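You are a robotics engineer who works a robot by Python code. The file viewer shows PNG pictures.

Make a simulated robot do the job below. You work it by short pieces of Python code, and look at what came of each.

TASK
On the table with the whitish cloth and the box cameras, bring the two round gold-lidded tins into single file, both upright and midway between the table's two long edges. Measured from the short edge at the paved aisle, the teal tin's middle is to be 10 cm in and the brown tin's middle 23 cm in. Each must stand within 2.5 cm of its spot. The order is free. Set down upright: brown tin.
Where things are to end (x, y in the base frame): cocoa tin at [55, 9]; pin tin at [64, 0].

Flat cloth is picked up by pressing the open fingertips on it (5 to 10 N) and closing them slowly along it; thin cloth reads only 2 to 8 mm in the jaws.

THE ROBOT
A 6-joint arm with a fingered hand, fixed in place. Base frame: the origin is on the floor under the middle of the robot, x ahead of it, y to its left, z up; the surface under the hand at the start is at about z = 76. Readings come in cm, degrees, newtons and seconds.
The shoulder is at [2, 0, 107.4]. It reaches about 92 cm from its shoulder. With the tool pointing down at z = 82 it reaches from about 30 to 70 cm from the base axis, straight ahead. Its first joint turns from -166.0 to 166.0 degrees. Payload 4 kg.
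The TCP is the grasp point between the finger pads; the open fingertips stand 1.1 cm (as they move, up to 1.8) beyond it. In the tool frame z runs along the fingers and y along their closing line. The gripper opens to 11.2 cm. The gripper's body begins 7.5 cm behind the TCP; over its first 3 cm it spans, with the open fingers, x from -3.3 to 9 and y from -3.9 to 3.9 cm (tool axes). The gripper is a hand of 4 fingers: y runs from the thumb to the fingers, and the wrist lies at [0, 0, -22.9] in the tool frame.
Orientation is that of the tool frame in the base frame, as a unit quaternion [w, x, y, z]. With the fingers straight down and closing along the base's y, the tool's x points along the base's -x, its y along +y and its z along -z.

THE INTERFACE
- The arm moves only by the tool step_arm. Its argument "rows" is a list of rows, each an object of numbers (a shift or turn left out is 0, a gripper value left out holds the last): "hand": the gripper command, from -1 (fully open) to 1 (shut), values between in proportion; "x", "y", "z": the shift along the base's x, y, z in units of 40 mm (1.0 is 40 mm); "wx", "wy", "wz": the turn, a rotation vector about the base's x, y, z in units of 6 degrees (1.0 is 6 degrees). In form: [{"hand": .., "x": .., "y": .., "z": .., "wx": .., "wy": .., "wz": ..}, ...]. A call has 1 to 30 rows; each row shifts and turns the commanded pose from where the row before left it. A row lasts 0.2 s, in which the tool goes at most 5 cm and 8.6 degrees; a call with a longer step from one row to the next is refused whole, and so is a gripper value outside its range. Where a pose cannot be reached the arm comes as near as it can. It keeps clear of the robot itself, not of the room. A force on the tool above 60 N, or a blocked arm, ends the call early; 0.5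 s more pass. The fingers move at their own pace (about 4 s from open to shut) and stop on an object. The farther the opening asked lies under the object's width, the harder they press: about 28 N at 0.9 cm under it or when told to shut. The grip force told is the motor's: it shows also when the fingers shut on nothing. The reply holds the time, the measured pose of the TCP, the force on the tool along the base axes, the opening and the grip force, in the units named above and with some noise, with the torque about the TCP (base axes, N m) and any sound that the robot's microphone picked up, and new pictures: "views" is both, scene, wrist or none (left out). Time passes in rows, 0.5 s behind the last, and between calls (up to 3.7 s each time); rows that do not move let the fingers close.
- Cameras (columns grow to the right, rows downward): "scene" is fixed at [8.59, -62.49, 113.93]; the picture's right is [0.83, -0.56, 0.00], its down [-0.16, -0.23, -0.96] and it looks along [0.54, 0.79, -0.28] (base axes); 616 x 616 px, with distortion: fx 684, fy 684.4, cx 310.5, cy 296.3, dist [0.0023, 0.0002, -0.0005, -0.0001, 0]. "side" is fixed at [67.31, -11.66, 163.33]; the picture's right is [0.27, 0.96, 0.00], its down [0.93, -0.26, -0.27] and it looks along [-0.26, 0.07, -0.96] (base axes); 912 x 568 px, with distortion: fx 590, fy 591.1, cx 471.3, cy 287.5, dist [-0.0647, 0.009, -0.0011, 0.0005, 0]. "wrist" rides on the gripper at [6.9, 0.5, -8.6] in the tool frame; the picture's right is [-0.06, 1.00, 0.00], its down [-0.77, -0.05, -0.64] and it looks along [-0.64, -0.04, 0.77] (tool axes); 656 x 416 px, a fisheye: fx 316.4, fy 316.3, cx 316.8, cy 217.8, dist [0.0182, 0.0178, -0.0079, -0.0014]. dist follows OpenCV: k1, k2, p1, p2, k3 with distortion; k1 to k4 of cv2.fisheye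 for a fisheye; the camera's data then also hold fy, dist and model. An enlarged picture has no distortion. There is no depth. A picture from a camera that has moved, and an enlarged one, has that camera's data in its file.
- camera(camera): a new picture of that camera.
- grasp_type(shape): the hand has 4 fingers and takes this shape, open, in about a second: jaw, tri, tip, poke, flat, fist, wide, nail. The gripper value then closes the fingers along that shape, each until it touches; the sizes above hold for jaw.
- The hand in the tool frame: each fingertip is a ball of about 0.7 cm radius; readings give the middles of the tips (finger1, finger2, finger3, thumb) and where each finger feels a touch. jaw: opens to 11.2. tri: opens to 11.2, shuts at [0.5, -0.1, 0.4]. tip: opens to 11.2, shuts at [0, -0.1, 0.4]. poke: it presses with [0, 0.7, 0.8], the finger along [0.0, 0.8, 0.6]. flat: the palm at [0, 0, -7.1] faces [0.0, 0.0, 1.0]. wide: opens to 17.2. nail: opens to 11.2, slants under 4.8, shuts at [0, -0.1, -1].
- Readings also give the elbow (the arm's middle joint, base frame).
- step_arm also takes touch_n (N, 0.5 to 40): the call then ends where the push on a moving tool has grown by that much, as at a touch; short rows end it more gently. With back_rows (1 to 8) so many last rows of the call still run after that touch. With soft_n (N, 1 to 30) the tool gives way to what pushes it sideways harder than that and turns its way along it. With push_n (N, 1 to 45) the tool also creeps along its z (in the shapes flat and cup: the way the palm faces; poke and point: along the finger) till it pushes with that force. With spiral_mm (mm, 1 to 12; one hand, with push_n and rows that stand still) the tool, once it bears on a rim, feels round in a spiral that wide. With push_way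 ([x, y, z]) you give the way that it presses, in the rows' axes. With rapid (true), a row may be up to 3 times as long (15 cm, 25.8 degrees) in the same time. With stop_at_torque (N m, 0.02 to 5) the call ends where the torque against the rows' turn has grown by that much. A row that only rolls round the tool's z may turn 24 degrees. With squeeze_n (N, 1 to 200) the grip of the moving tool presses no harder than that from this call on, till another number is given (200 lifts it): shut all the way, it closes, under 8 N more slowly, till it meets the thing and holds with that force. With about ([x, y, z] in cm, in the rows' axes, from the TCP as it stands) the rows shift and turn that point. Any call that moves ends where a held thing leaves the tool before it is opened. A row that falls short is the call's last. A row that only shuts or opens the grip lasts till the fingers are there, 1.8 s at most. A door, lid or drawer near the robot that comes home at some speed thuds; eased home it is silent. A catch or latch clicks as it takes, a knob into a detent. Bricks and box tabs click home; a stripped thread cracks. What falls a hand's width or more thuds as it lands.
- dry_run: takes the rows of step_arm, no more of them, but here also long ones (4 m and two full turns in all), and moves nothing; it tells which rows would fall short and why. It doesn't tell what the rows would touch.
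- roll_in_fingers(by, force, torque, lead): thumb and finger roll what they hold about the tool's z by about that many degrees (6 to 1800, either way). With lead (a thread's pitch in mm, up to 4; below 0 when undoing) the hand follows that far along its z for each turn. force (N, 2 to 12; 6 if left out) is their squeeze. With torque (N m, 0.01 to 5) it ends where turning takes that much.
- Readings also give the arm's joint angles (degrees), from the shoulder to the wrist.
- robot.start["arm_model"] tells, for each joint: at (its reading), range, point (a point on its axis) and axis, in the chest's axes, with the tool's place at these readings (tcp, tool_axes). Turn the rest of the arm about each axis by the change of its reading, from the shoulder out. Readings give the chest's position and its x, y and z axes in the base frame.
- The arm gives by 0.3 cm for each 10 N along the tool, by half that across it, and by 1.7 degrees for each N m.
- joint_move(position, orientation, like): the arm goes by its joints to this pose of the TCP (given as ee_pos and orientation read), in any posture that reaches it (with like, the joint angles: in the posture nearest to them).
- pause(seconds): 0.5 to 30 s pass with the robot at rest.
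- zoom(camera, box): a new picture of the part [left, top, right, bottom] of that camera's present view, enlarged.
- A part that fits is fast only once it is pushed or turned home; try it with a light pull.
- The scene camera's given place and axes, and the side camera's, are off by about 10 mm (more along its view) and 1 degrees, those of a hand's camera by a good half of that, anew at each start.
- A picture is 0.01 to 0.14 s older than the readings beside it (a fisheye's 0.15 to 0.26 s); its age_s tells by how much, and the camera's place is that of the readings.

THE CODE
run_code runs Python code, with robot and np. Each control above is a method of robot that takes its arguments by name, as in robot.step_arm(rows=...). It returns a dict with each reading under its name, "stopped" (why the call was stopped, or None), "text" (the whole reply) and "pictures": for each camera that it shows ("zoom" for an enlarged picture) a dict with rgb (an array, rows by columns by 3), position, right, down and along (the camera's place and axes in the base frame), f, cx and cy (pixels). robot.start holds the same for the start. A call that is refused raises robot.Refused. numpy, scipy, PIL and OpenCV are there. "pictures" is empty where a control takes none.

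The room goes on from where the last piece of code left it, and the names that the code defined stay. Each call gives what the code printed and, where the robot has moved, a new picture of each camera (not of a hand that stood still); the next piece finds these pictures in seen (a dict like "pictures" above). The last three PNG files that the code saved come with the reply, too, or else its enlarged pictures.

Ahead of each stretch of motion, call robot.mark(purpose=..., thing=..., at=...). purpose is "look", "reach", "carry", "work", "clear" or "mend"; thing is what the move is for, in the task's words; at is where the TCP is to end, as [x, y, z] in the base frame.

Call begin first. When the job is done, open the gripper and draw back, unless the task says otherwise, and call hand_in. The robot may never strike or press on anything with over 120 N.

Request:
begin()

```text
The code runs in /workdir/runs/start0.
clock: 0.0
ee_pos: [46.36, -24.37, 99.87]
orientation: [0.0, -0.001, 1.0, 0.0]
contact_force: [-0.7, 1.1, 0.2]
wrist_torque: [0.01, 0.02, 0.0]
opening: 11.19
grip_force: 0.1
shape: jaw
fingertips: [[1.88, 6.22, 0.49], [-0.02, 6.26, 0.45], [-1.95, 6.23, 0.49], [0.04, -6.38, 0.28]]
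joint angles: [28.6, 33.2, 0.0, 93.8, 0.0, 53.0, -118.7]
elbow: [23.51, -11.65, 137.69]
chest position: [-0.05, -0.08, 107.36]
chest axes: [[1.0, 0.0004, 0.0], [-0.0004, 1.0, 0.0], [0.0, 0.0, 1.0]]
at 0 s; pictures: scene, wrist, side
```

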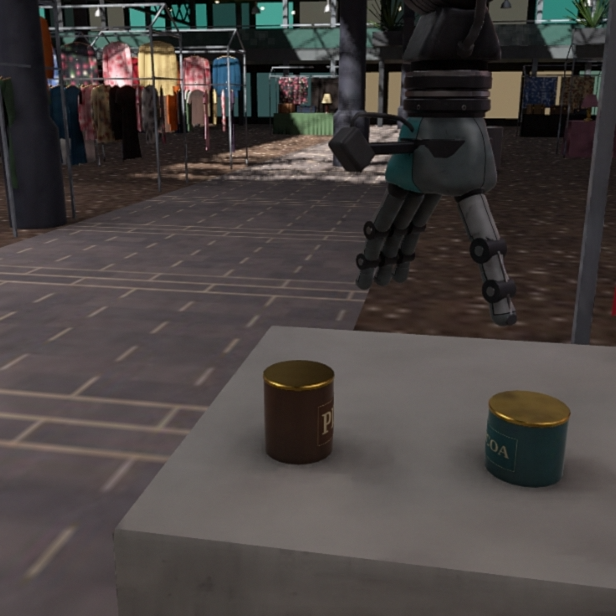

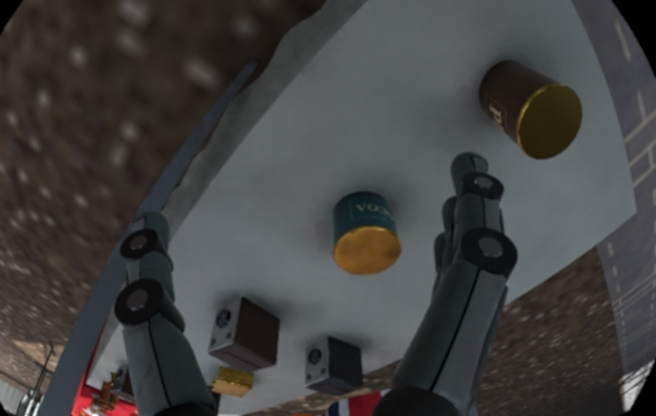

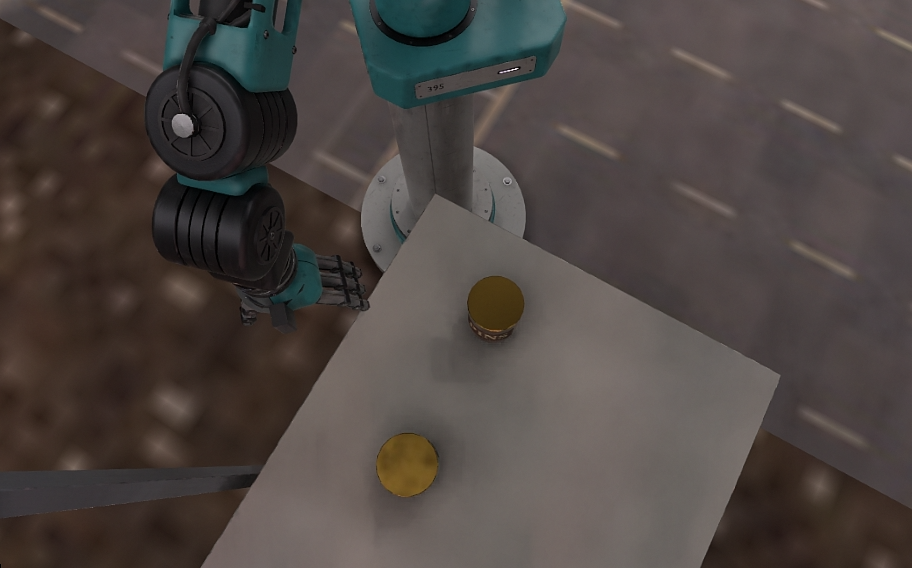

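```python
import numpy as np, cv2
from PIL import Image
S=robot.start
print(S.keys())
for k,v in S['pictures'].items():
    print(k,{a:(b if a!='rgb' else b.shape) for a,b in v.items()})
print(S['arm_model'])
z1=robot.zoom(camera='side',box=[440,255,560,365])
z2=robot.zoom(camera='side',box=[350,410,470,520])
z3=robot.zoom(camera='scene',box=[240,330,600,510])
for z in (z1,z2,z3):
    print({a:(b if a!='rgb' else b.shape) for a,b in z['pictures']['zoom'].items()})
```

```text
dict_keys(['stopped', 'text', 'clock', 'ee_pos', 'orientation', 'contact_force', 'wrist_torque', 'opening', 'grip_force', 'shape', 'fingertips', 'joint angles', 'elbow', 'chest position', 'chest axes', 'pictures', 'arm_model'])
scene {'position': array([  8.59, -62.49, 113.93]), 'right': array([ 0.8276, -0.5613,  0.    ]), 'down': array([-0.159 , -0.2345, -0.959 ]), 'along': array([ 0.5383,  0.7937, -0.2834]), 'f': 684.0, 'cx': 310.5, 'cy': 296.3, 'fy': 684.4, 'dist': array([ 0.0023,  0.0002, -0.0005, -0.0001,  0.    ]), 'model': 'radial', 'age_s': 0.05, 'rgb': (616, 616, 3)}
wrist {'position': array([ 39.64, -23.69, 108.5 ]), 'right': array([ 6.25e-02,  9.98e-01, -4.00e-04]), 'down': array([ 0.7651, -0.0477,  0.6422]), 'along': array([ 0.6409, -0.0405, -0.7665]), 'f': 316.4, 'cx': 316.8, 'cy': 217.8, 'fy': 316.3, 'dist': array([ 0.0182,  0.0178, -0.0079, -0.0014]), 'model': 'fisheye', 'age_s': 0.227, 'rgb': (416, 656, 3)}
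side {'position': array([ 67.31, -11.66, 163.33]), 'right': array([0.2661, 0.9639, 0.    ]), 'down': array([ 0.9276, -0.2561, -0.272 ]), 'along': array([-0.2622,  0.0724, -0.9623]), 'f': 590.0, 'cx': 471.3, 'cy': 287.5, 'fy': 591.1, 'dist': array([-0.0647,  0.009 , -0.0011,  0.0005,  0.    ]), 'model': 'radial', 'age_s': 0.046, 'rgb': (568, 912, 3)}
{'at': [28.63, 33.19, 0.0, 93.83, 0.02, 52.98, -118.68], 'range': [[-164.0, 164.0], [-84.0, 118.0], [0.0, 0.0], [2.0, 147.0], [-84.0, 84.0], [-115.0, 115.0], [-172.0, 172.0]], 'point': [[2.0, 0.0, -16.47], [2.0, 0.0, 0.0], [7.6, -3.06, 9.75], [23.41, -11.69, 30.47], [41.06, -21.33, 19.96], [46.5, -24.3, 15.28], [46.5, -24.3, 8.28]], 'axis': [[0.0, 0.0, -1.0], [0.4792, 0.8777, 0.0], [0.0, 0.0, 0.0], [0.4792, 0.8777, 0.0], [-0.5286, 0.2886, -0.7983], [0.4794, 0.8776, -0.0002], [-0.0002, -0.0001, -1.0]], 'slides': [False, False, False, False, False, False, False], 'tcp': [46.5, -24.3, -7.59], 'tool_axes': [[-1.0, -0.0006, 0.0002], [-0.0006, 1.0, -0.0001], [-0.0002, -0.0001, -1.0]]}
{'position': array([ 67.31, -11.66, 163.33]), 'right': array([0.2661, 0.9639, 0.    ]), 'down': array([ 0.9276, -0.2561, -0.272 ]), 'along': array([-0.2622,  0.0724, -0.9623]), 'f': 3065.6, 'cx': 306.5, 'cy': 168.5, 'age_s': 0.046, 'rgb': (572, 912, 3)}
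{'position': array([ 67.31, -11.66, 163.33]), 'right': array([0.2661, 0.9639, 0.    ]), 'down': array([ 0.9276, -0.2561, -0.272 ]), 'along': array([-0.2622,  0.0724, -0.9623]), 'f': 2991.5, 'cx': 771.2, 'cy': -622.1, 'age_s': 0.046, 'rgb': (572, 912, 3)}
{'position': array([  8.59, -62.49, 113.93]), 'right': array([ 0.8276, -0.5613,  0.    ]), 'down': array([-0.159 , -0.2345, -0.959 ]), 'along': array([ 0.5383,  0.7937, -0.2834]), 'f': 1170.6, 'cx': 120.5, 'cy': 96.2, 'age_s': 0.05, 'rgb': (616, 616, 3)}
at 0 s; pictures: 002_zoom.png, 003_zoom.png, 004_zoom.png
```

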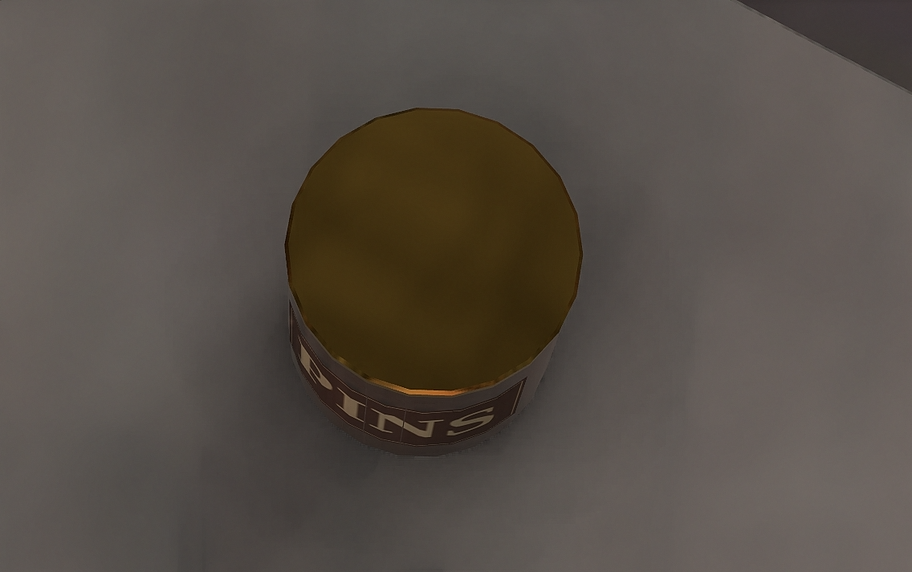

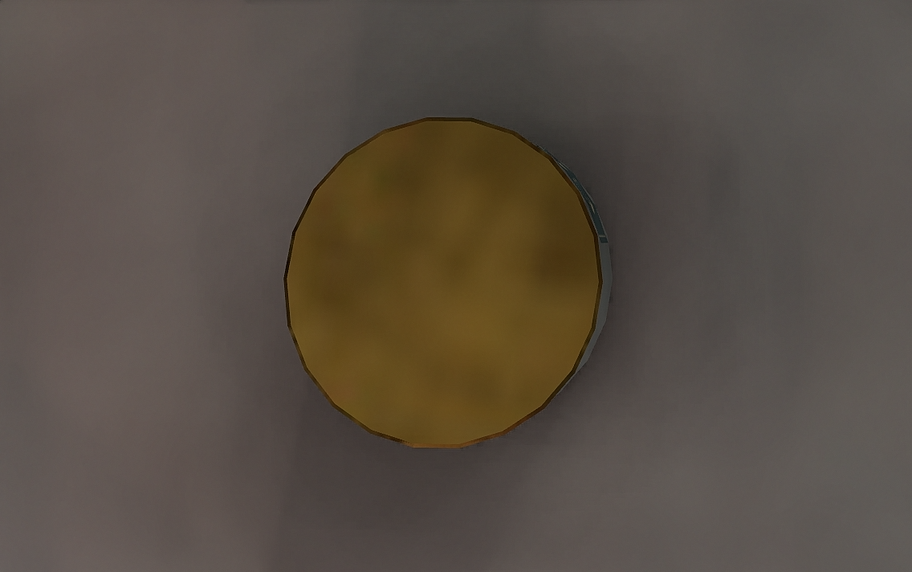

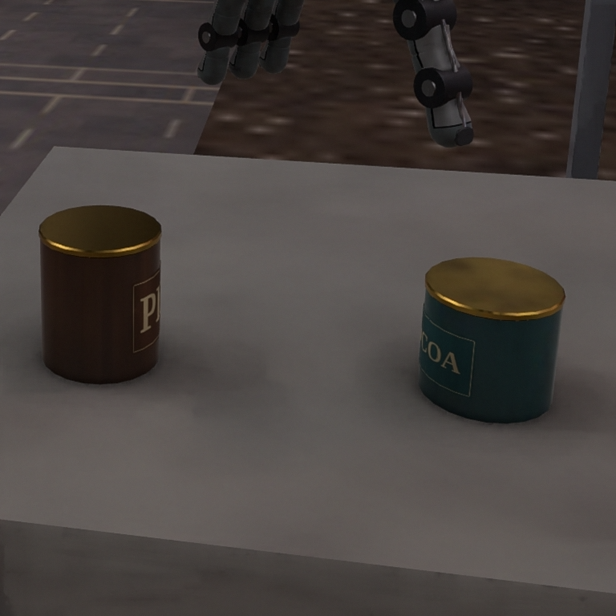

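```python
def ray(p,u,v):
    fy=p.get('fy',p['f'])
    K=np.array([[p['f'],0,p['cx']],[0,fy,p['cy']],[0,0,1.]])
    pt=np.array([[[u,v]]],float)
    if p.get('model')=='fisheye':
        x,y=cv2.fisheye.undistortPoints(pt,K,np.array(p['dist'],float))[0,0]
    elif 'dist' in p:
        x,y=cv2.undistortPoints(pt,K,np.array(p['dist'],float))[0,0]
    else:
        x,y=(u-p['cx'])/p['f'],(v-p['cy'])/fy
    d=x*np.array(p['right'])+y*np.array(p['down'])+np.array(p['along'])
    return np.array(p['position'],float),d/np.linalg.norm(d)
def onz(p,u,v,z):
    o,d=ray(p,u,v); return o+d*(z-o[2])/d[2]
def proj(p,P):
    P=np.atleast_2d(np.array(P,float))-np.array(p['position'])
    Q=np.stack([P@p['right'],P@p['down'],P@p['along']],1)
    fy=p.get('fy',p['f'])
    K=np.array([[p['f'],0,p['cx']],[0,fy,p['cy']],[0,0,1.]])
    if p.get('model')=='fisheye':
        return cv2.fisheye.projectPoints(Q[None],np.zeros(3),np.zeros(3),K,np.array(p['dist'],float))[0].reshape(-1,2)
    return cv2.projectPoints(Q,np.zeros(3),np.zeros(3),K,np.array(p.get('dist',np.zeros(5)),float))[0].reshape(-1,2)
def tri(rs):
    A=np.zeros((3,3));b=np.zeros(3)
    for o,d in rs:
        M=np.eye(3)-np.outer(d,d);A+=M;b+=M@o
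    P=np.linalg.solve(A,b)
    return P,[float(np.linalg.norm(np.cross(P-o,d))) for o,d in rs]
np.set_printoptions(precision=2,suppress=True)
sc,wr,sd=[S['pictures'][k] for k in('scene','wrist','side')]
Z1,Z2,Z3=[z['pictures']['zoom'] for z in(z1,z2,z3)]
rb=[ray(Z1,433.5,250),ray(Z3,100.5,229),ray(wr,549,120)]
rt=[ray(Z2,443,283),ray(Z3,495,286),ray(wr,367,250)]
for r in (rb,rt):
    print(tri(r),tri(r[:2]),tri([r[0],r[2]]),tri(r[1:]))
print('corners')
c1=[ray(sd,436,195),ray(sc,116,529)]
c2=[ray(sd,780,375),ray(sc,272,326),ray(wr,637,212)]
print(tri(c1),tri(c2),tri(c2[:2]))
for uv in [(436,195),(780,375),(202,567),(701,567)]:
    print(onz(sd,*uv,76))
for uv in [(116,529),(272,326),(615,346),(615,587)]:
    print(onz(sc,*uv,76))
print('bottom front', onz(Z3,103,384,76), onz(Z3,490,423,76))
```

```text
(array([48.61, -2.5 , 83.82]), [0.5130035563237235, 0.8649081862756431, 0.781290086754495]) (array([48.21, -2.62, 83.41]), [0.5285079708462983, 0.5285079708462925]) (array([48.97, -3.1 , 85.07]), [0.0713242579849946, 0.07132425798499363]) (array([49.76, -0.12, 82.18]), [0.4578289953119706, 0.4578289953119788])
(array([ 66.52, -19.83,  81.9 ]), [0.47201218120042704, 0.5917346894543384, 0.716498406560745]) (array([ 66.28, -20.11,  81.48]), [0.3022942408130484, 0.30229424081305256]) (array([ 66.4 , -19.84,  82.94]), [0.35730967534684926, 0.3573096753468474]) (array([ 67.75, -19.04,  80.96]), [0.43970862278939665, 0.4397086227894203])
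corners
(array([25.41, -5.94, 73.92]), [0.7621562548027327, 0.7621562548027252]) (array([68.81, 37.19, 74.86]), [0.5710077454026778, 1.128314369694374, 1.1659286429728593]) (array([68.7 , 37.6 , 73.75]), [0.5182693676127823, 0.5182693676127749])
[27.1  -6.46 76.  ]
[69.04 35.99 76.  ]
[ 72.49 -52.02  76.  ]
[90.79 14.89 76.  ]
[24.08 -8.13 76.  ]
[65.17 32.63 76.  ]
[104.73  -5.9   76.  ]
[ 54.66 -38.09  76.  ]
bottom front [44.16 -8.1  76.  ] [ 60.56 -24.56  76.  ]
at 0 s; pictures: none, as the robot has not moved
```

```python
z4=robot.zoom(camera='scene',box=[320,120,540,340])
z5=robot.zoom(camera='side',box=[225,235,385,335])
z6=robot.zoom(camera='side',box=[340,130,560,280])
Z4,Z5,Z6=[z['pictures']['zoom'] for z in(z4,z5,z6)]
from scipy.spatial.transform import Rotation as Rot
def RT(r):
    q=r['orientation'];return Rot.from_quat([q[1],q[2],q[3],q[0]]).as_matrix(),np.array(r['ee_pos'],float)
R0,p0=RT(S)
tips=np.array(S['fingertips'])@R0.T+p0
print(tips)
def bright(a,g=0.6): return (255*(a/255.)**g).astype(np.uint8)
for n,Z in(('a',Z4),('b',Z5),('c',Z6)):
    im=bright(Z['rgb']).copy()
    for u,v in proj(Z,np.vstack([tips,[[0,0,0]]])):
        if abs(u)<5000 and abs(v)<5000: cv2.circle(im,(int(round(u)),int(round(v))),3,(255,0,0),-1)
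    print(proj(Z,tips))
    Image.fromarray(im).save(n+'.png')
```

```text
[[ 44.47 -18.15  99.38]
 [ 46.37 -18.11  99.42]
 [ 48.3  -18.14  99.38]
 [ 46.33 -30.75  99.59]]
[[130.26 423.11]
 [177.2  413.08]
 [224.62 406.16]
 [491.84 505.2 ]]
[[788.16 194.36]
 [810.48 279.9 ]
 [830.74 370.13]
 [185.8  438.93]]
[[ 126.27  528.73]
 [ 141.39  586.66]
 [ 155.1   647.77]
 [-281.65  694.36]]
at 0 s; pictures: a.png, b.png, c.png
```

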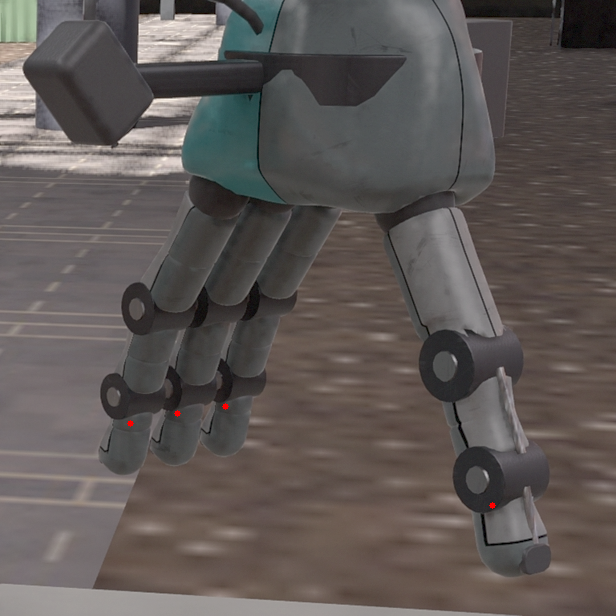

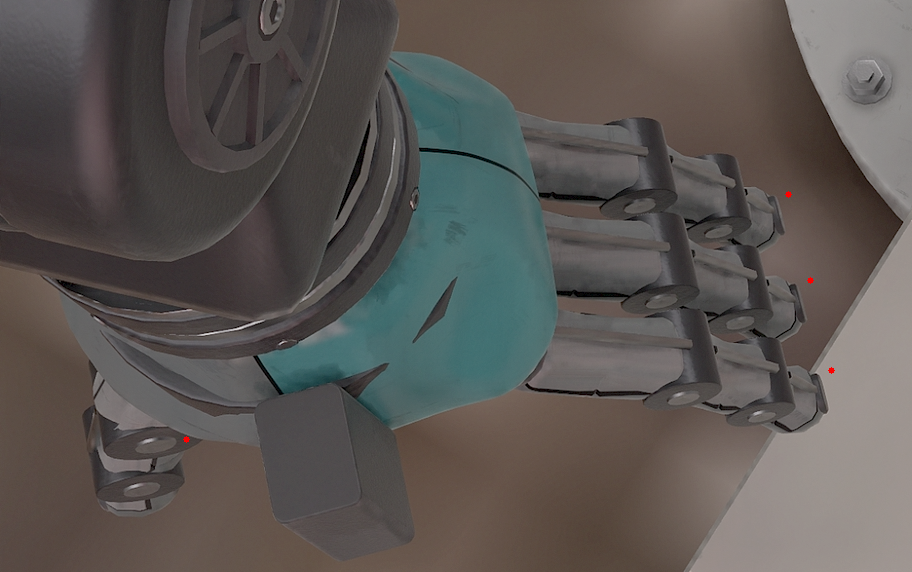

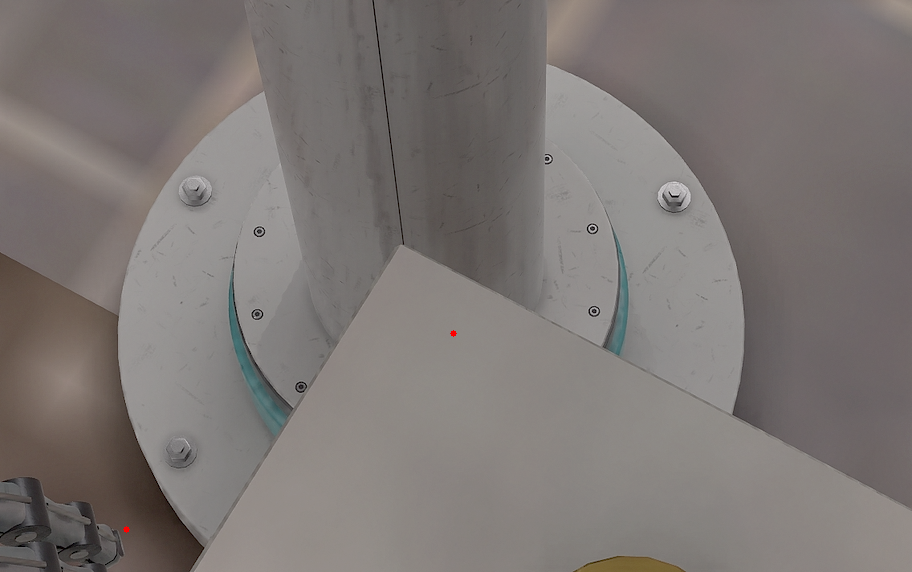

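```python
z7=robot.zoom(camera='wrist',box=[465,45,600,175])
z8=robot.zoom(camera='wrist',box=[315,180,420,290])
z9=robot.zoom(camera='scene',box=[90,310,340,560])
Z7,Z8,Z9=[z['pictures']['zoom'] for z in(z7,z8,z9)]
for n,Z in(('a',Z7),('b',Z8),('c',Z9)):
    Image.fromarray(bright(Z['rgb'])).save(n+'.png')
    print({a:(b if a!='rgb' else b.shape) for a,b in Z.items()})
```

```text
{'position': array([ 39.64, -23.69, 108.5 ]), 'right': array([ 0.06,  1.  , -0.  ]), 'down': array([ 0.77, -0.05,  0.64]), 'along': array([ 0.64, -0.04, -0.77]), 'f': 741.6, 'cx': -375.5, 'cy': 696.8, 'age_s': 0.227, 'rgb': (656, 656, 3)}
{'position': array([ 39.64, -23.69, 108.5 ]), 'right': array([ 0.06,  1.  , -0.  ]), 'down': array([ 0.77, -0.05,  0.64]), 'along': array([ 0.64, -0.04, -0.77]), 'f': 1799.4, 'cx': 24.4, 'cy': 223.4, 'age_s': 0.227, 'rgb': (656, 656, 3)}
{'position': array([  8.59, -62.49, 113.93]), 'right': array([ 0.83, -0.56,  0.  ]), 'down': array([-0.16, -0.23, -0.96]), 'along': array([ 0.54,  0.79, -0.28]), 'f': 1685.7, 'cx': 543.2, 'cy': -33.9, 'age_s': 0.05, 'rgb': (616, 616, 3)}
at 0 s; pictures: a.png, b.png, c.png
```

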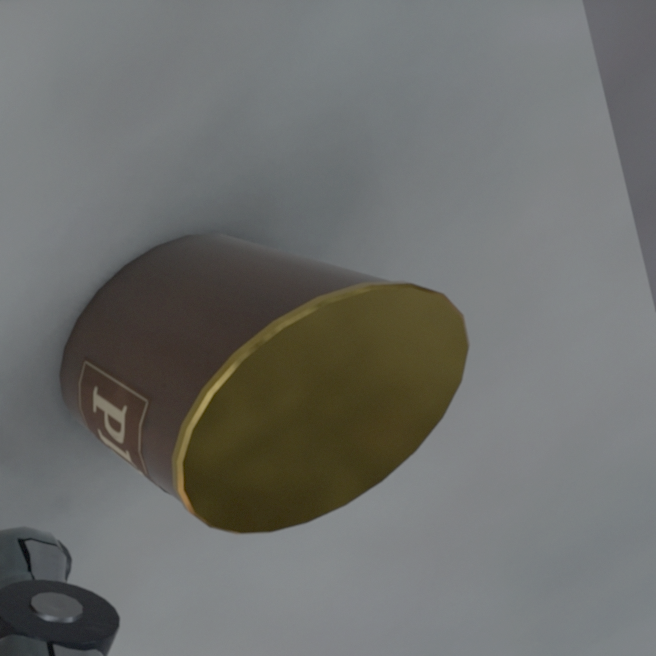

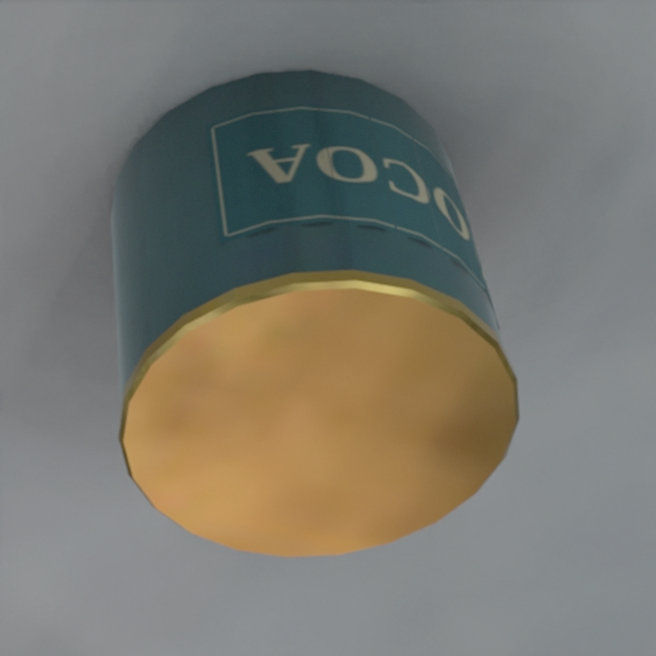

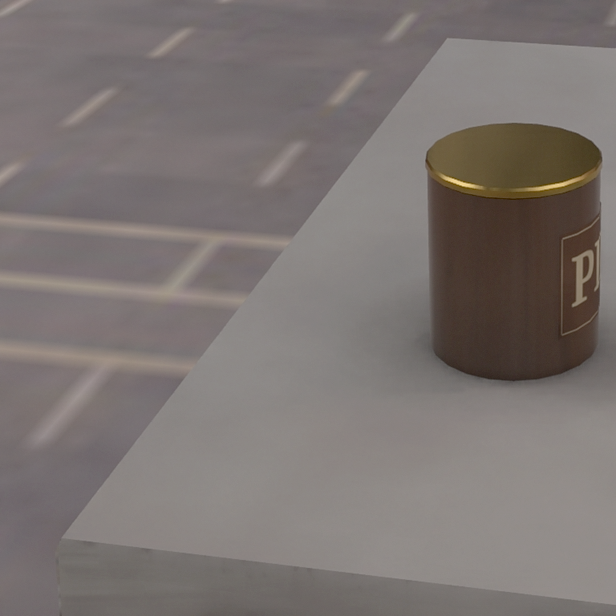

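```python
from scipy.optimize import least_squares
def corr(p,c,Rt=None):
    dp,dr=np.array(c[:3]),np.radians(c[3:])
    if Rt is not None: dp,dr=Rt@dp,Rt@dr
    Rm=Rot.from_rotvec(dr).as_matrix()
    q=dict(p);q['position']=np.array(p['position'])+dp
    for k in('right','down','along'): q[k]=Rm@np.array(p[k])
    return q
# observations: (camera name, picture, toolR, kind, data, pixel list)
OBS=[]
def ob(c,p,kind,data,px,Rt=None): OBS.append((c,p,Rt,kind,data,px))
for t,px in zip(tips,[(122,452),(175,442),(223,435),(509,545)]): ob('scene',Z4,'pt',t,[px])
for t,px in zip(tips,[(752,218),(773,307),(795,400),(137,478)]): ob('side',Z5,'pt',t,[px])
ob('wrist',wr,'pt',tips[0],[(469,170)],R0); ob('wrist',wr,'pt',tips[3],[(150,231)],R0)
ob('side',Z6,'flange',None,[(118,335),(744,340),(548,64),(265,92),(203,545),(733,412)])
ob('side',Z1,'top','b',[(285,245),(582,255),(420,108),(500,123),(311,170),(562,180),(436,394),(340,362),(530,361)])
ob('side',Z2,'top','t',[(284,278),(602,282),(428,118),(460,448),(315,190),(562,391),(333,406),(552,158)])
ob('scene',Z9,'top','b',[(426,159),(602,159),(514,123),(470,128),(560,128),(514,193)])
ob('scene',Z9,'bot','b',[(514,380),(470,375),(560,374),(440,360)])
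ob('scene',Z3,'top','t',[(426,279),(564,293),(485,258),(505,316)])
ob('scene',Z3,'bot','t',[(497,423),(460,417),(535,418),(430,402)])
ob('wrist',Z7,'top','b',[(468,347),(240,533),(360,494),(435,427),(174,462),(235,357),(320,299),(410,285)],R0)
ob('wrist',Z7,'bot','b',[(60,372),(80,317),(130,263),(190,236)],R0)
ob('wrist',Z8,'top','t',[(120,438),(519,415),(300,557),(335,276),(190,531),(450,514),(180,324),(465,308)],R0)
ob('wrist',Z8,'bot','t',[(305,70),(215,87),(165,115),(395,95)],R0)
ob('side',Z6,'cor',0,[(400,244)]); ob('side',sd,'cor',1,[(780,375)])
ob('scene',Z9,'cor',0,[(62,538)]); ob('scene',Z9,'cor',1,[(447,38)]); ob('wrist',wr,'cor',1,[(637,212)],R0)
ob('side',sd,'long',0,[(202,567)]); ob('side',sd,'long',1,[(701,567)])
ob('scene',Z3,'long',0,[(0,518),(615,589)]); ob('scene',Z3,'long',1,[(615,181)])
ob('wrist',Z7,'short',0,[(583,0),(655,305)],R0)
def unpack(x):
    return dict(scene=x[0:6],side=x[6:12],wrist=x[12:18],b=x[18:22],t=x[22:26],zt=x[26],c0=x[27:29],th=x[29],W=x[30],Rf=x[31])
def res(x,detail=False):
    m=unpack(x);r=[]
    r+=list(m['scene']/[.8,.8,.8,.7,.7,.7])+list(m['side']/[.7,.7,1.2,.7,.7,.7])+list(m['wrist']/[.4,.4,.4,.4,.4,.4])+[(m['zt']-76)/1.0]
    e=np.array([np.cos(m['th']),np.sin(m['th'])]);n=np.array([e[1],-e[0]])
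    for c,p,Rt,kind,data,px in OBS:
        q=corr(p,m[c],Rt);k=len(r)
        for u,v in px:
            o,d=ray(q,u,v)
            hit=lambda z:(o+d*(z-o[2])/d[2])[:2]
            if kind in('pt','cor'):
                P=data if kind=='pt' else np.r_[m['c0']+data*m['W']*e,m['zt']]
                r+=list(np.cross(P-o,d)/(0.15 if kind=='pt' else 0.25))
            elif kind=='flange': r.append((np.linalg.norm(hit(1.5))-m['Rf'])/0.7)
            elif kind in('top','bot'):
                T=m[data];h=hit(m['zt']+(T[3] if kind=='top' else 0))-T[:2]
                r.append((np.linalg.norm(h)-(T[2]-(0.08 if kind=='bot' else 0)))/0.12)
            elif kind=='long': r.append(((hit(m['zt'])-m['c0'])@e-data*m['W'])/0.35)
            elif kind=='short': r.append(((hit(m['zt'])-m['c0'])@n)/0.3)
        if detail: print(c,kind,np.array(r[k:]))
    return np.array(r)
x0=np.r_[np.zeros(18),48.6,-2.7,4,9,66.4,-19.9,4.1,7,76,27,-6.5,0.79,60,22]
sol=least_squares(res,x0);M=unpack(sol.x)
sig=unpack(np.sqrt(np.diag(np.linalg.inv(sol.jac.T@sol.jac))))
for k in M: print(k,M[k],'+-',sig[k])
res(sol.x,True)
e=np.array([np.cos(M['th']),np.sin(M['th'])]);n=np.array([e[1],-e[0]])
mid=M['c0']+e*M['W']/2
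print('spots',mid+10*n,mid+23*n)
```

```text
scene [ 1.52  2.03 -0.23  0.2  -0.45 -0.18] +- [0.36 0.34 0.22 0.16 0.14 0.29]
side [-0.59  0.34 -0.06  0.44 -0.14 -0.11] +- [0.28 0.26 0.48 0.2  0.2  0.26]
wrist [ 0.9   0.39 -0.1   0.25  0.05  0.23] +- [0.12 0.12 0.12 0.19 0.21 0.27]
b [48.57 -2.11  3.94  8.98] +- [0.11 0.16 0.04 0.08]
t [ 66.04 -19.2    4.1    7.08] +- [0.18 0.13 0.04 0.07]
zt 75.80455294040961 +- 0.20951027790760746
c0 [26.28 -5.4 ] +- [0.21 0.24]
th 0.7886229918370528 +- 0.00546368398797878
W 60.17157178207796 +- 0.48916993314054313
Rf 24.485482818115624 +- 0.3053199720008163
scene pt [-0.02  0.21  0.56]
scene pt [-0.22  0.11 -0.21]
scene pt [-0.22  0.21  0.03]
scene pt [-0.45  0.28 -0.57]
side pt [ 0.51  0.56 -0.24]
side pt [ 0.26  0.24 -0.11]
side pt [ 0.41 -0.08 -0.11]
side pt [-0.67 -0.87  0.48]
wrist pt [-0.32 -0.27 -0.35]
wrist pt [-0.95 -0.88 -0.08]
side flange [-0.25 -0.22  0.7   0.34 -0.21 -0.36]
side top [ 0.04 -0.26 -0.26 -0.18 -0.26 -0.2  -0.33  0.04 -0.31]
side top [ 0.06 -0.22  0.1  -0.11 -0.13 -0.04 -0.15  0.03]
scene top [ 0.05 -0.34  0.76  0.4   0.41  1.01]
scene bot [-0.29  0.43  0.18  0.55]
scene top [-1.06  0.13  0.76  0.24]
scene bot [-0.36  0.31 -0.02  0.23]
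wrist top [ 0.04 -0.08 -0.44  0.18  0.8   0.53  0.3  -0.54]
wrist bot [-0.38 -0.85 -0.66 -0.36]
wrist top [-0.15 -0.18  0.12  0.58 -0.23  0.    0.64  0.63]
wrist bot [-0.23 -0.47 -0.25 -0.23]
side cor [-0.2  -0.47  0.06]
side cor [-0.03 -0.3  -0.17]
scene cor [-0.21  0.29  0.32]
scene cor [-0.61  0.25 -0.3 ]
wrist cor [0.01 0.26 0.5 ]
side long [-0.2]
side long [0.87]
scene long [-0.16  0.59]
scene long [-0.69]
wrist short [-0.21 -0.14]
spots [54.58  8.9 ] [63.8  -0.26]
at 0 s; pictures: none, as the robot has not moved
```

```python
q=corr(Z4,M['scene'])
def ontoolx(q,u,v,x):
    o,d=ray(q,u,v);o=R0.T@(o-p0);d=R0.T@d
    return o+d*(x-o[0])/d[0]
for nme,uv,x in[('mcp',(217,193),1.9),('pip',(135,307),2.9),('dip',(113,395),2.8),('tip',(122,452),1.9),('tb',(420,205),0),('tpip',(444,366),1.15),('tdip',(476,480),1.05),('ttip',(509,545),0)]:
    print(nme,ontoolx(q,*uv,x))
def wp_rows(p,wps):
    rows=[];p=np.array(p,float)
    for w in wps:
        d=(np.array(w[:3])-p)/4;rows.append(dict(x=d[0],y=d[1],z=d[2],wz=(w[3]/6 if len(w)>3 else 0)));p=np.array(w[:3],float)
    return rows
r=robot.dry_run(rows=wp_rows(p0,[(48.6,-2.1,90),(48.6,-2.1,82),(48.6,-2.1,86),(63.9,-.15,86),(63.9,-.15,82),(63.9,-.15,90),(66,-19.2,89),(66,-19.2,80),(66,-19.2,92),(54.8,9,92),(54.8,9,80),(54.8,9,95)]))
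print(r['text'])
```

```text
mcp [ 1.9   2.62 -7.43]
pip [ 2.9   4.7  -4.13]
dip [ 2.8   5.7  -1.42]
tip [1.9  6.33 0.53]
tb [ 0.   -2.82 -7.58]
tpip [ 1.15 -4.99 -4.01]
tdip [ 1.05 -6.16 -1.4 ]
ttip [ 0.   -6.46  0.35]
every row is in reach
fingertips at the last pose, as now bent (base frame): [[53.0, 15.3, 94.5], [54.9, 15.3, 94.5], [56.8, 15.3, 94.5], [54.9, 2.7, 94.7]]
at 0 s; pictures: scene, wrist, side
```

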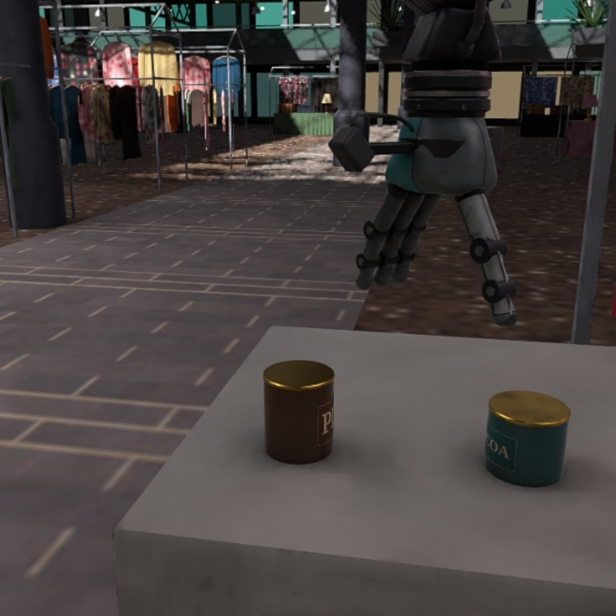

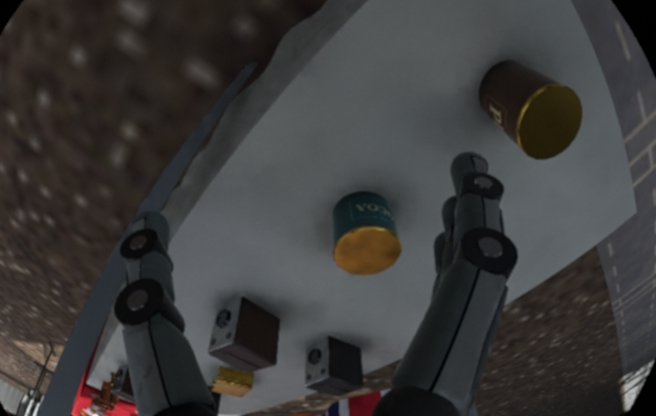

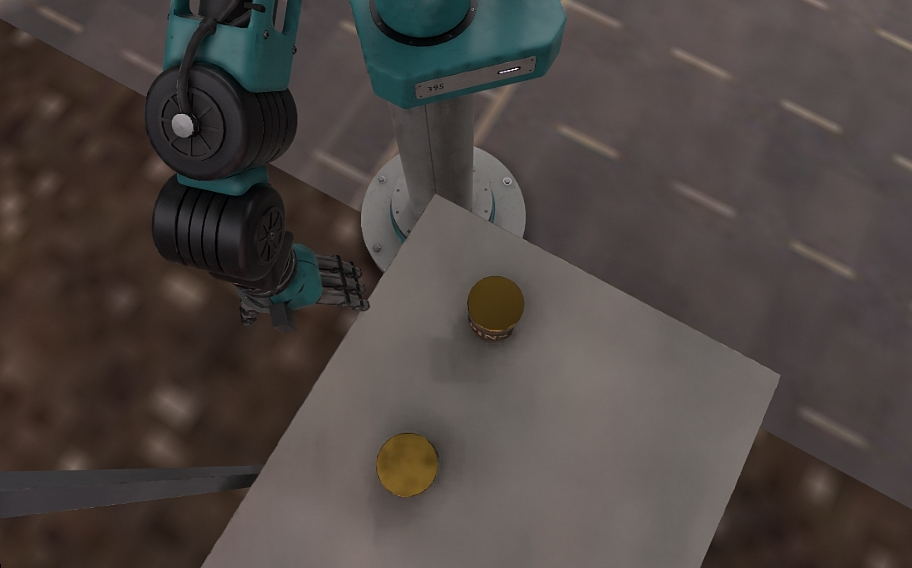

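```python
from math import comb
def bez(P,n=400):
    P=np.array(P,float);k=len(P)-1;t=np.linspace(0,1,n)[:,None]
    return sum(comb(k,i)*t**i*(1-t)**(k-i)*P[i] for i in range(k+1))
def timed(C,N):
    s=np.r_[0,np.cumsum(np.linalg.norm(np.diff(C,axis=0),axis=1))]
    t=np.linspace(0,1,N+1);u=(3*t**2-2*t**3)*s[-1]
    return np.stack([np.interp(u,s,C[:,i]) for i in range(3)],1)
def rows_of(P,h0=None,h1=None):
    D=np.diff(P,axis=0)/4;rows=[]
    for i,d in enumerate(D):
        r=dict(x=float(d[0]),y=float(d[1]),z=float(d[2]))
        if h1 is not None: r['hand']=float(h0+(h1-h0)*(i+1)/len(D))
        rows.append(r)
    return rows
B=np.array([48.57,-2.08]);T=np.array([66.04,-19.2])
goal=np.r_[B,87.5]
P=timed(bez([p0,p0+[1,12,-1],np.r_[B,96],goal]),13)
print(P)
robot.mark(purpose='reach',thing='brown tin',at=[B[0],B[1],82.9])
r=robot.step_arm(rows=rows_of(P,-1,-0.85))
print(r['text'])
```

```text
[[ 46.36 -24.37  99.87]
 [ 46.4  -23.9   99.83]
 [ 46.51 -22.6   99.71]
 [ 46.68 -20.61  99.48]
 [ 46.91 -18.1   99.13]
 [ 47.18 -15.24  98.59]
 [ 47.48 -12.2   97.81]
 [ 47.79  -9.18  96.7 ]
 [ 48.09  -6.42  95.21]
 [ 48.33  -4.23  93.3 ]
 [ 48.48  -2.84  91.18]
 [ 48.55  -2.24  89.28]
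 [ 48.57  -2.09  87.97]
 [ 48.57  -2.08  87.5 ]]
clock: 3.0
ee_pos: [48.59, -1.88, 87.45]
orientation: [0.0, -0.001, 1.0, 0.0]
contact_force: [-0.4, 0.1, 0.4]
wrist_torque: [0.02, -0.01, 0.01]
opening: 10.41
grip_force: 0.0
shape: jaw
fingertips: [[1.9, 5.77, 0.48], [0.04, 5.72, 0.58], [-1.88, 5.83, 0.51], [-0.03, -6.04, 0.29]]
joint angles: [2.4, 40.7, 0.0, 108.7, 0.0, 30.6, -92.5]
elbow: [30.03, -1.27, 134.6]
joints allow a turn about the tool's z of: [260.0, -80.0]
chest position: [-0.05, -0.08, 107.36]
chest axes: [[1.0, 0.0, 0.0], [0.0, 1.0, 0.0], [0.0, 0.0, 1.0]]
at 3 s; pictures: scene, wrist, side
```

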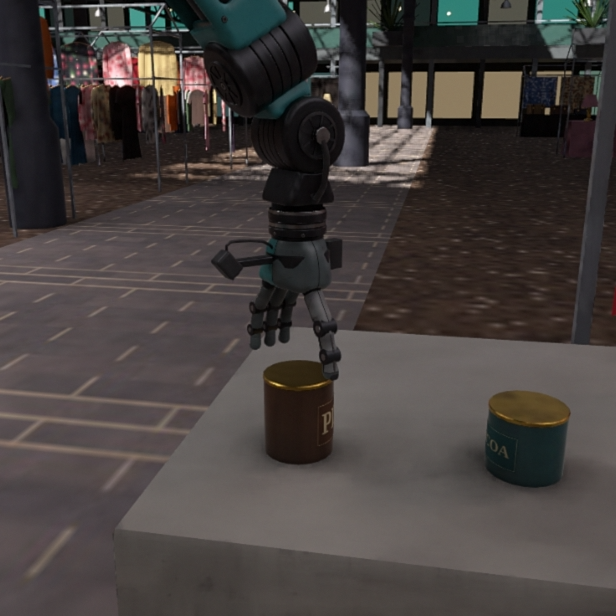

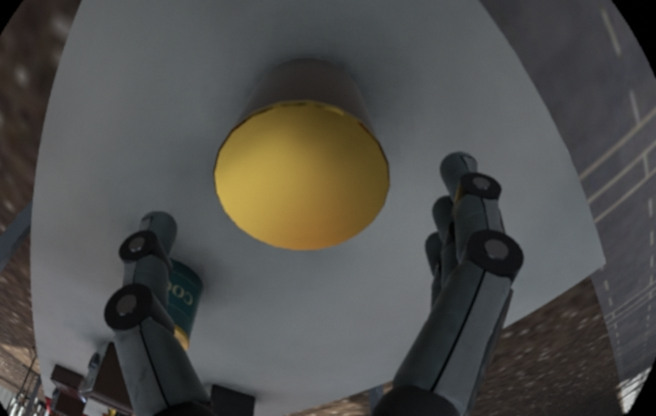

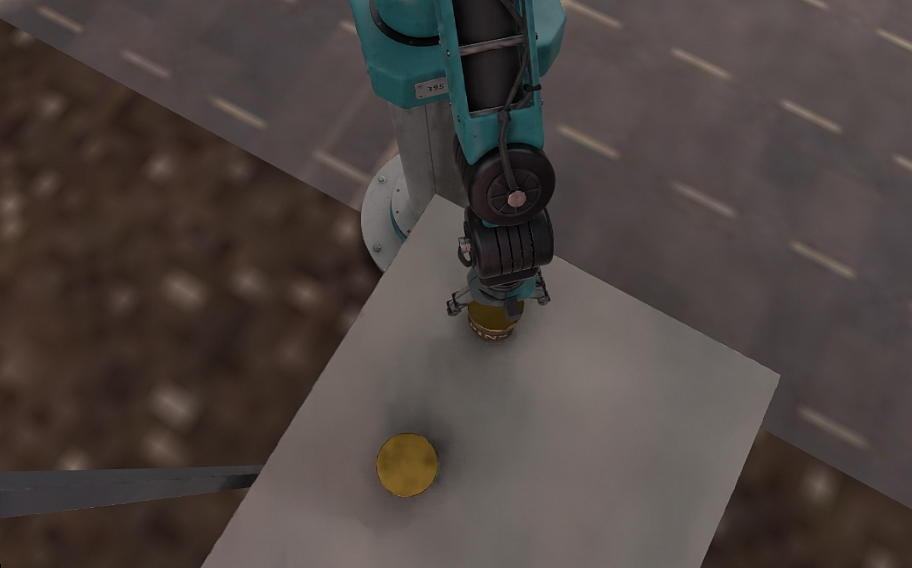

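```python
R1,p1=RT(r)
w1=seen['wrist']
def circ(c,rad,z,n=60):
    a=np.linspace(0,2*np.pi,n);return np.stack([c[0]+rad*np.cos(a),c[1]+rad*np.sin(a),np.full(n,z)],1)
def overlay(q,curves,name,s=2):
    im=cv2.resize(bright(q['rgb']),None,fx=s,fy=s,interpolation=cv2.INTER_CUBIC)
    for C in curves:
        for u,v in proj(q,C):
            if abs(u)<5000 and abs(v)<5000: cv2.circle(im,(int(round((u+.5)*s-.5)),int(round((v+.5)*s-.5))),2,(255,0,0),-1)
    Image.fromarray(im).save(name)
tips1=np.array(r['fingertips'])@R1.T+p1
overlay(corr(w1,M['wrist'],R1),[circ(M['b'],M['b'][2],M['zt']+M['b'][3]),circ(M['b'],M['b'][2],M['zt']),tips1],'a.png')
Z10=robot.zoom(camera='scene',box=[200,270,400,470])['pictures']['zoom']
overlay(corr(Z10,M['scene']),[circ(M['b'],M['b'][2],M['zt']+M['b'][3]),tips1],'b.png',1)
Z11=robot.zoom(camera='side',box=[430,260,570,350])['pictures']['zoom']
overlay(corr(Z11,M['side']),[circ(M['b'],M['b'][2],M['zt']+M['b'][3]),tips1],'c.png',1)
```

```text
at 3 s; pictures: a.png, b.png, c.png
```

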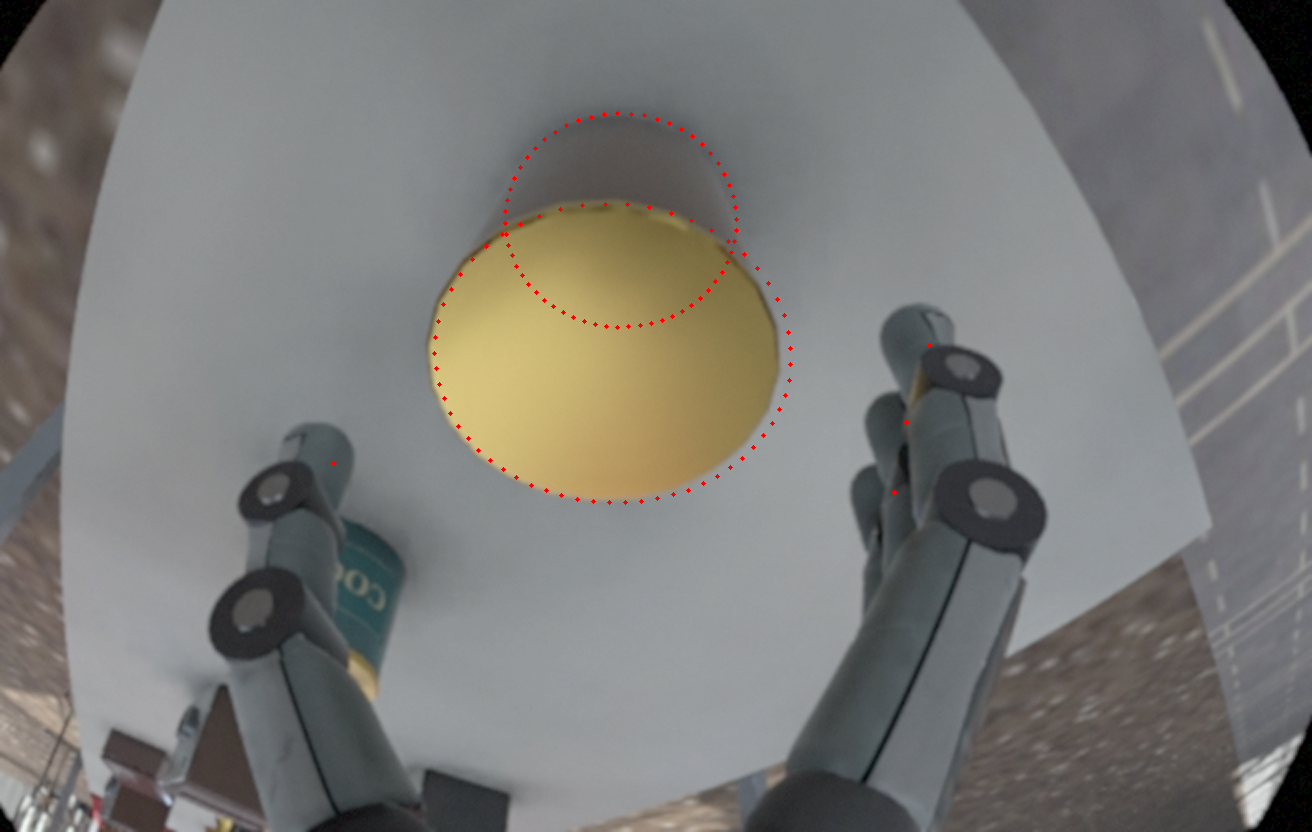

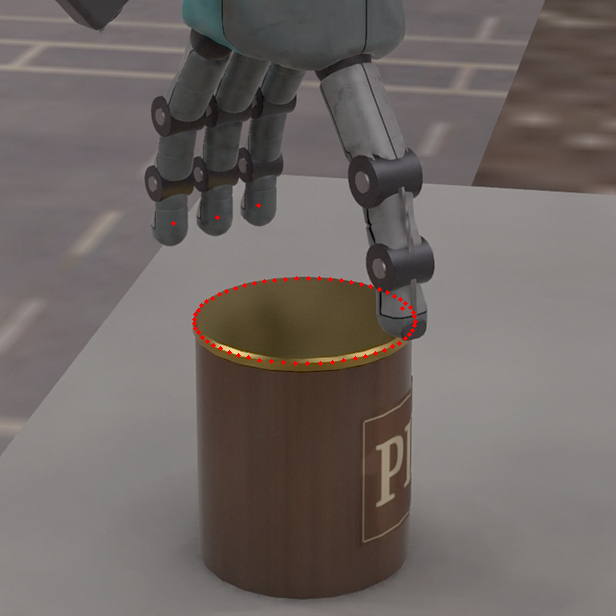

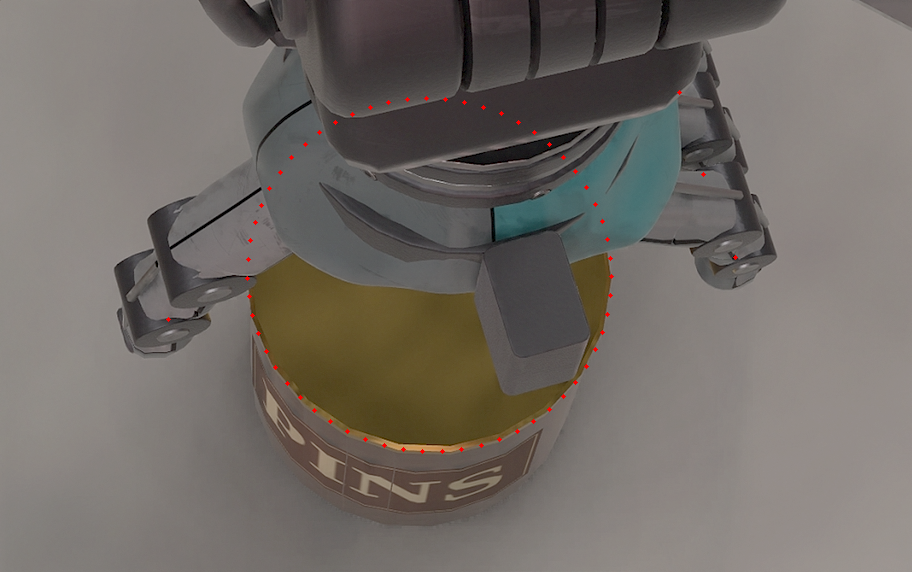

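```python
g=np.array([48.57,-2.03,82.6])
robot.mark(purpose='reach',thing='brown tin',at=list(g))
rows=rows_of(timed(bez([p1,g]),5))+[dict(hand=1.0)]
r=robot.step_arm(rows=rows,squeeze_n=18)
print(r['text'])
```

```text
clock: 7.0
ee_pos: [48.68, -2.07, 82.74]
orientation: [0.0, -0.001, 1.0, 0.0]
contact_force: [0.1, -0.7, -0.3]
wrist_torque: [0.03, 0.01, 0.0]
opening: 6.57
grip_force: 17.9
shape: jaw
fingertips: [[1.92, 3.77, 0.38], [0.0, 4.31, 0.44], [-1.91, 3.81, 0.48], [0.04, -4.13, 0.28]]
touch: [[1.65, 3.39, 0.49], [0.05, 3.76, 0.46], [-1.68, 3.52, 0.36], [0.06, -3.55, 0.36]]
joint angles: [2.6, 46.6, 0.0, 108.8, 0.0, 24.6, -92.7]
elbow: [32.7, -1.54, 131.29]
joints allow a turn about the tool's z of: [260.0, -80.0]
chest position: [-0.05, -0.08, 107.36]
chest axes: [[1.0, 0.0, 0.0], [0.0, 1.0, 0.0], [0.0, 0.0, 1.0]]
at 7 s; pictures: scene, wrist, side
```

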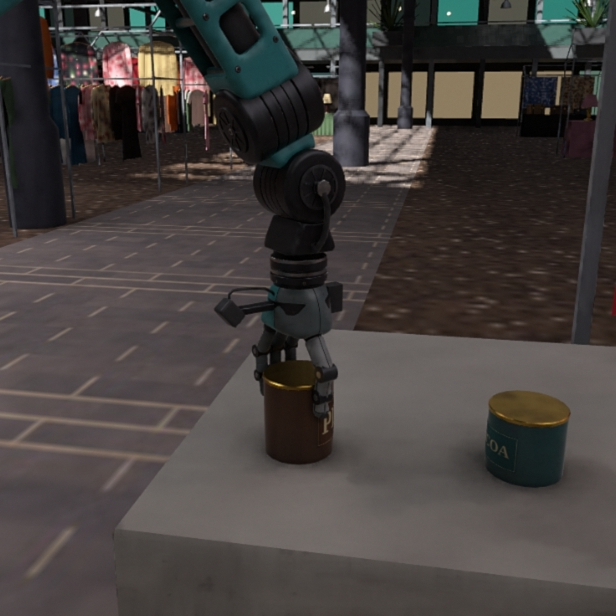

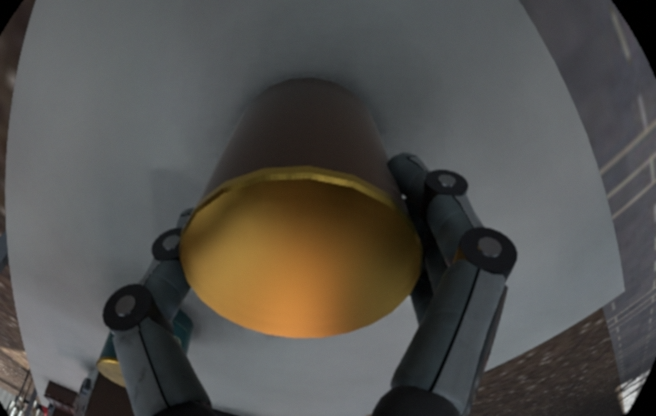

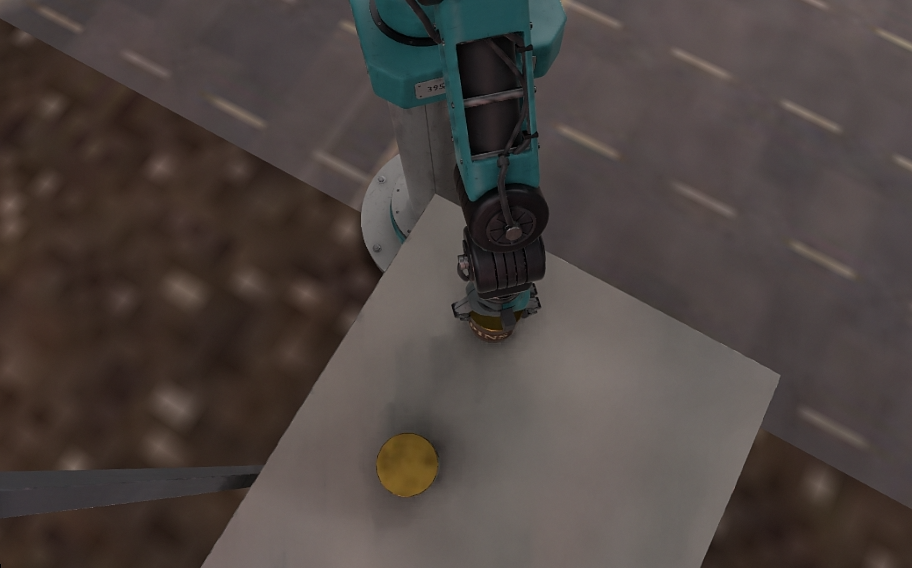

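```python
R2,p2=RT(r)
zg=p2[2]
GB=np.array([63.9,-0.2])
end=np.r_[GB,zg+0.8]
P=timed(bez([p2,p2+[0,0,5],end+[0,0,4.2],end]),12)
robot.mark(purpose='carry',thing='brown tin',at=[GB[0],GB[1],zg])
r=robot.step_arm(rows=rows_of(P))
print(r['text'])
```

```text
clock: 9.9
ee_pos: [63.98, -0.4, 83.5]
orientation: [0.0, -0.001, 1.0, 0.0]
contact_force: [-0.1, -0.4, -1.7]
wrist_torque: [-0.02, -0.05, 0.03]
opening: 6.5
grip_force: 17.7
shape: jaw
fingertips: [[1.92, 3.77, 0.38], [0.0, 4.31, 0.44], [-1.91, 3.81, 0.48], [0.04, -4.13, 0.28]]
touch: [[1.64, 3.39, 0.45], [-0.01, 3.79, 0.51], [-1.7, 3.54, 0.42], [0.06, -3.62, 0.36]]
joint angles: [0.3, 62.2, 0.0, 66.5, 0.0, 51.3, -90.3]
elbow: [38.05, -0.28, 122.62]
joints allow a turn about the tool's z of: [260.0, -80.0]
chest position: [-0.04, -0.08, 107.36]
chest axes: [[1.0, 0.0, 0.0], [0.0, 1.0, 0.0], [0.0, 0.0, 1.0]]
at 10 s; pictures: scene, wrist, side
```

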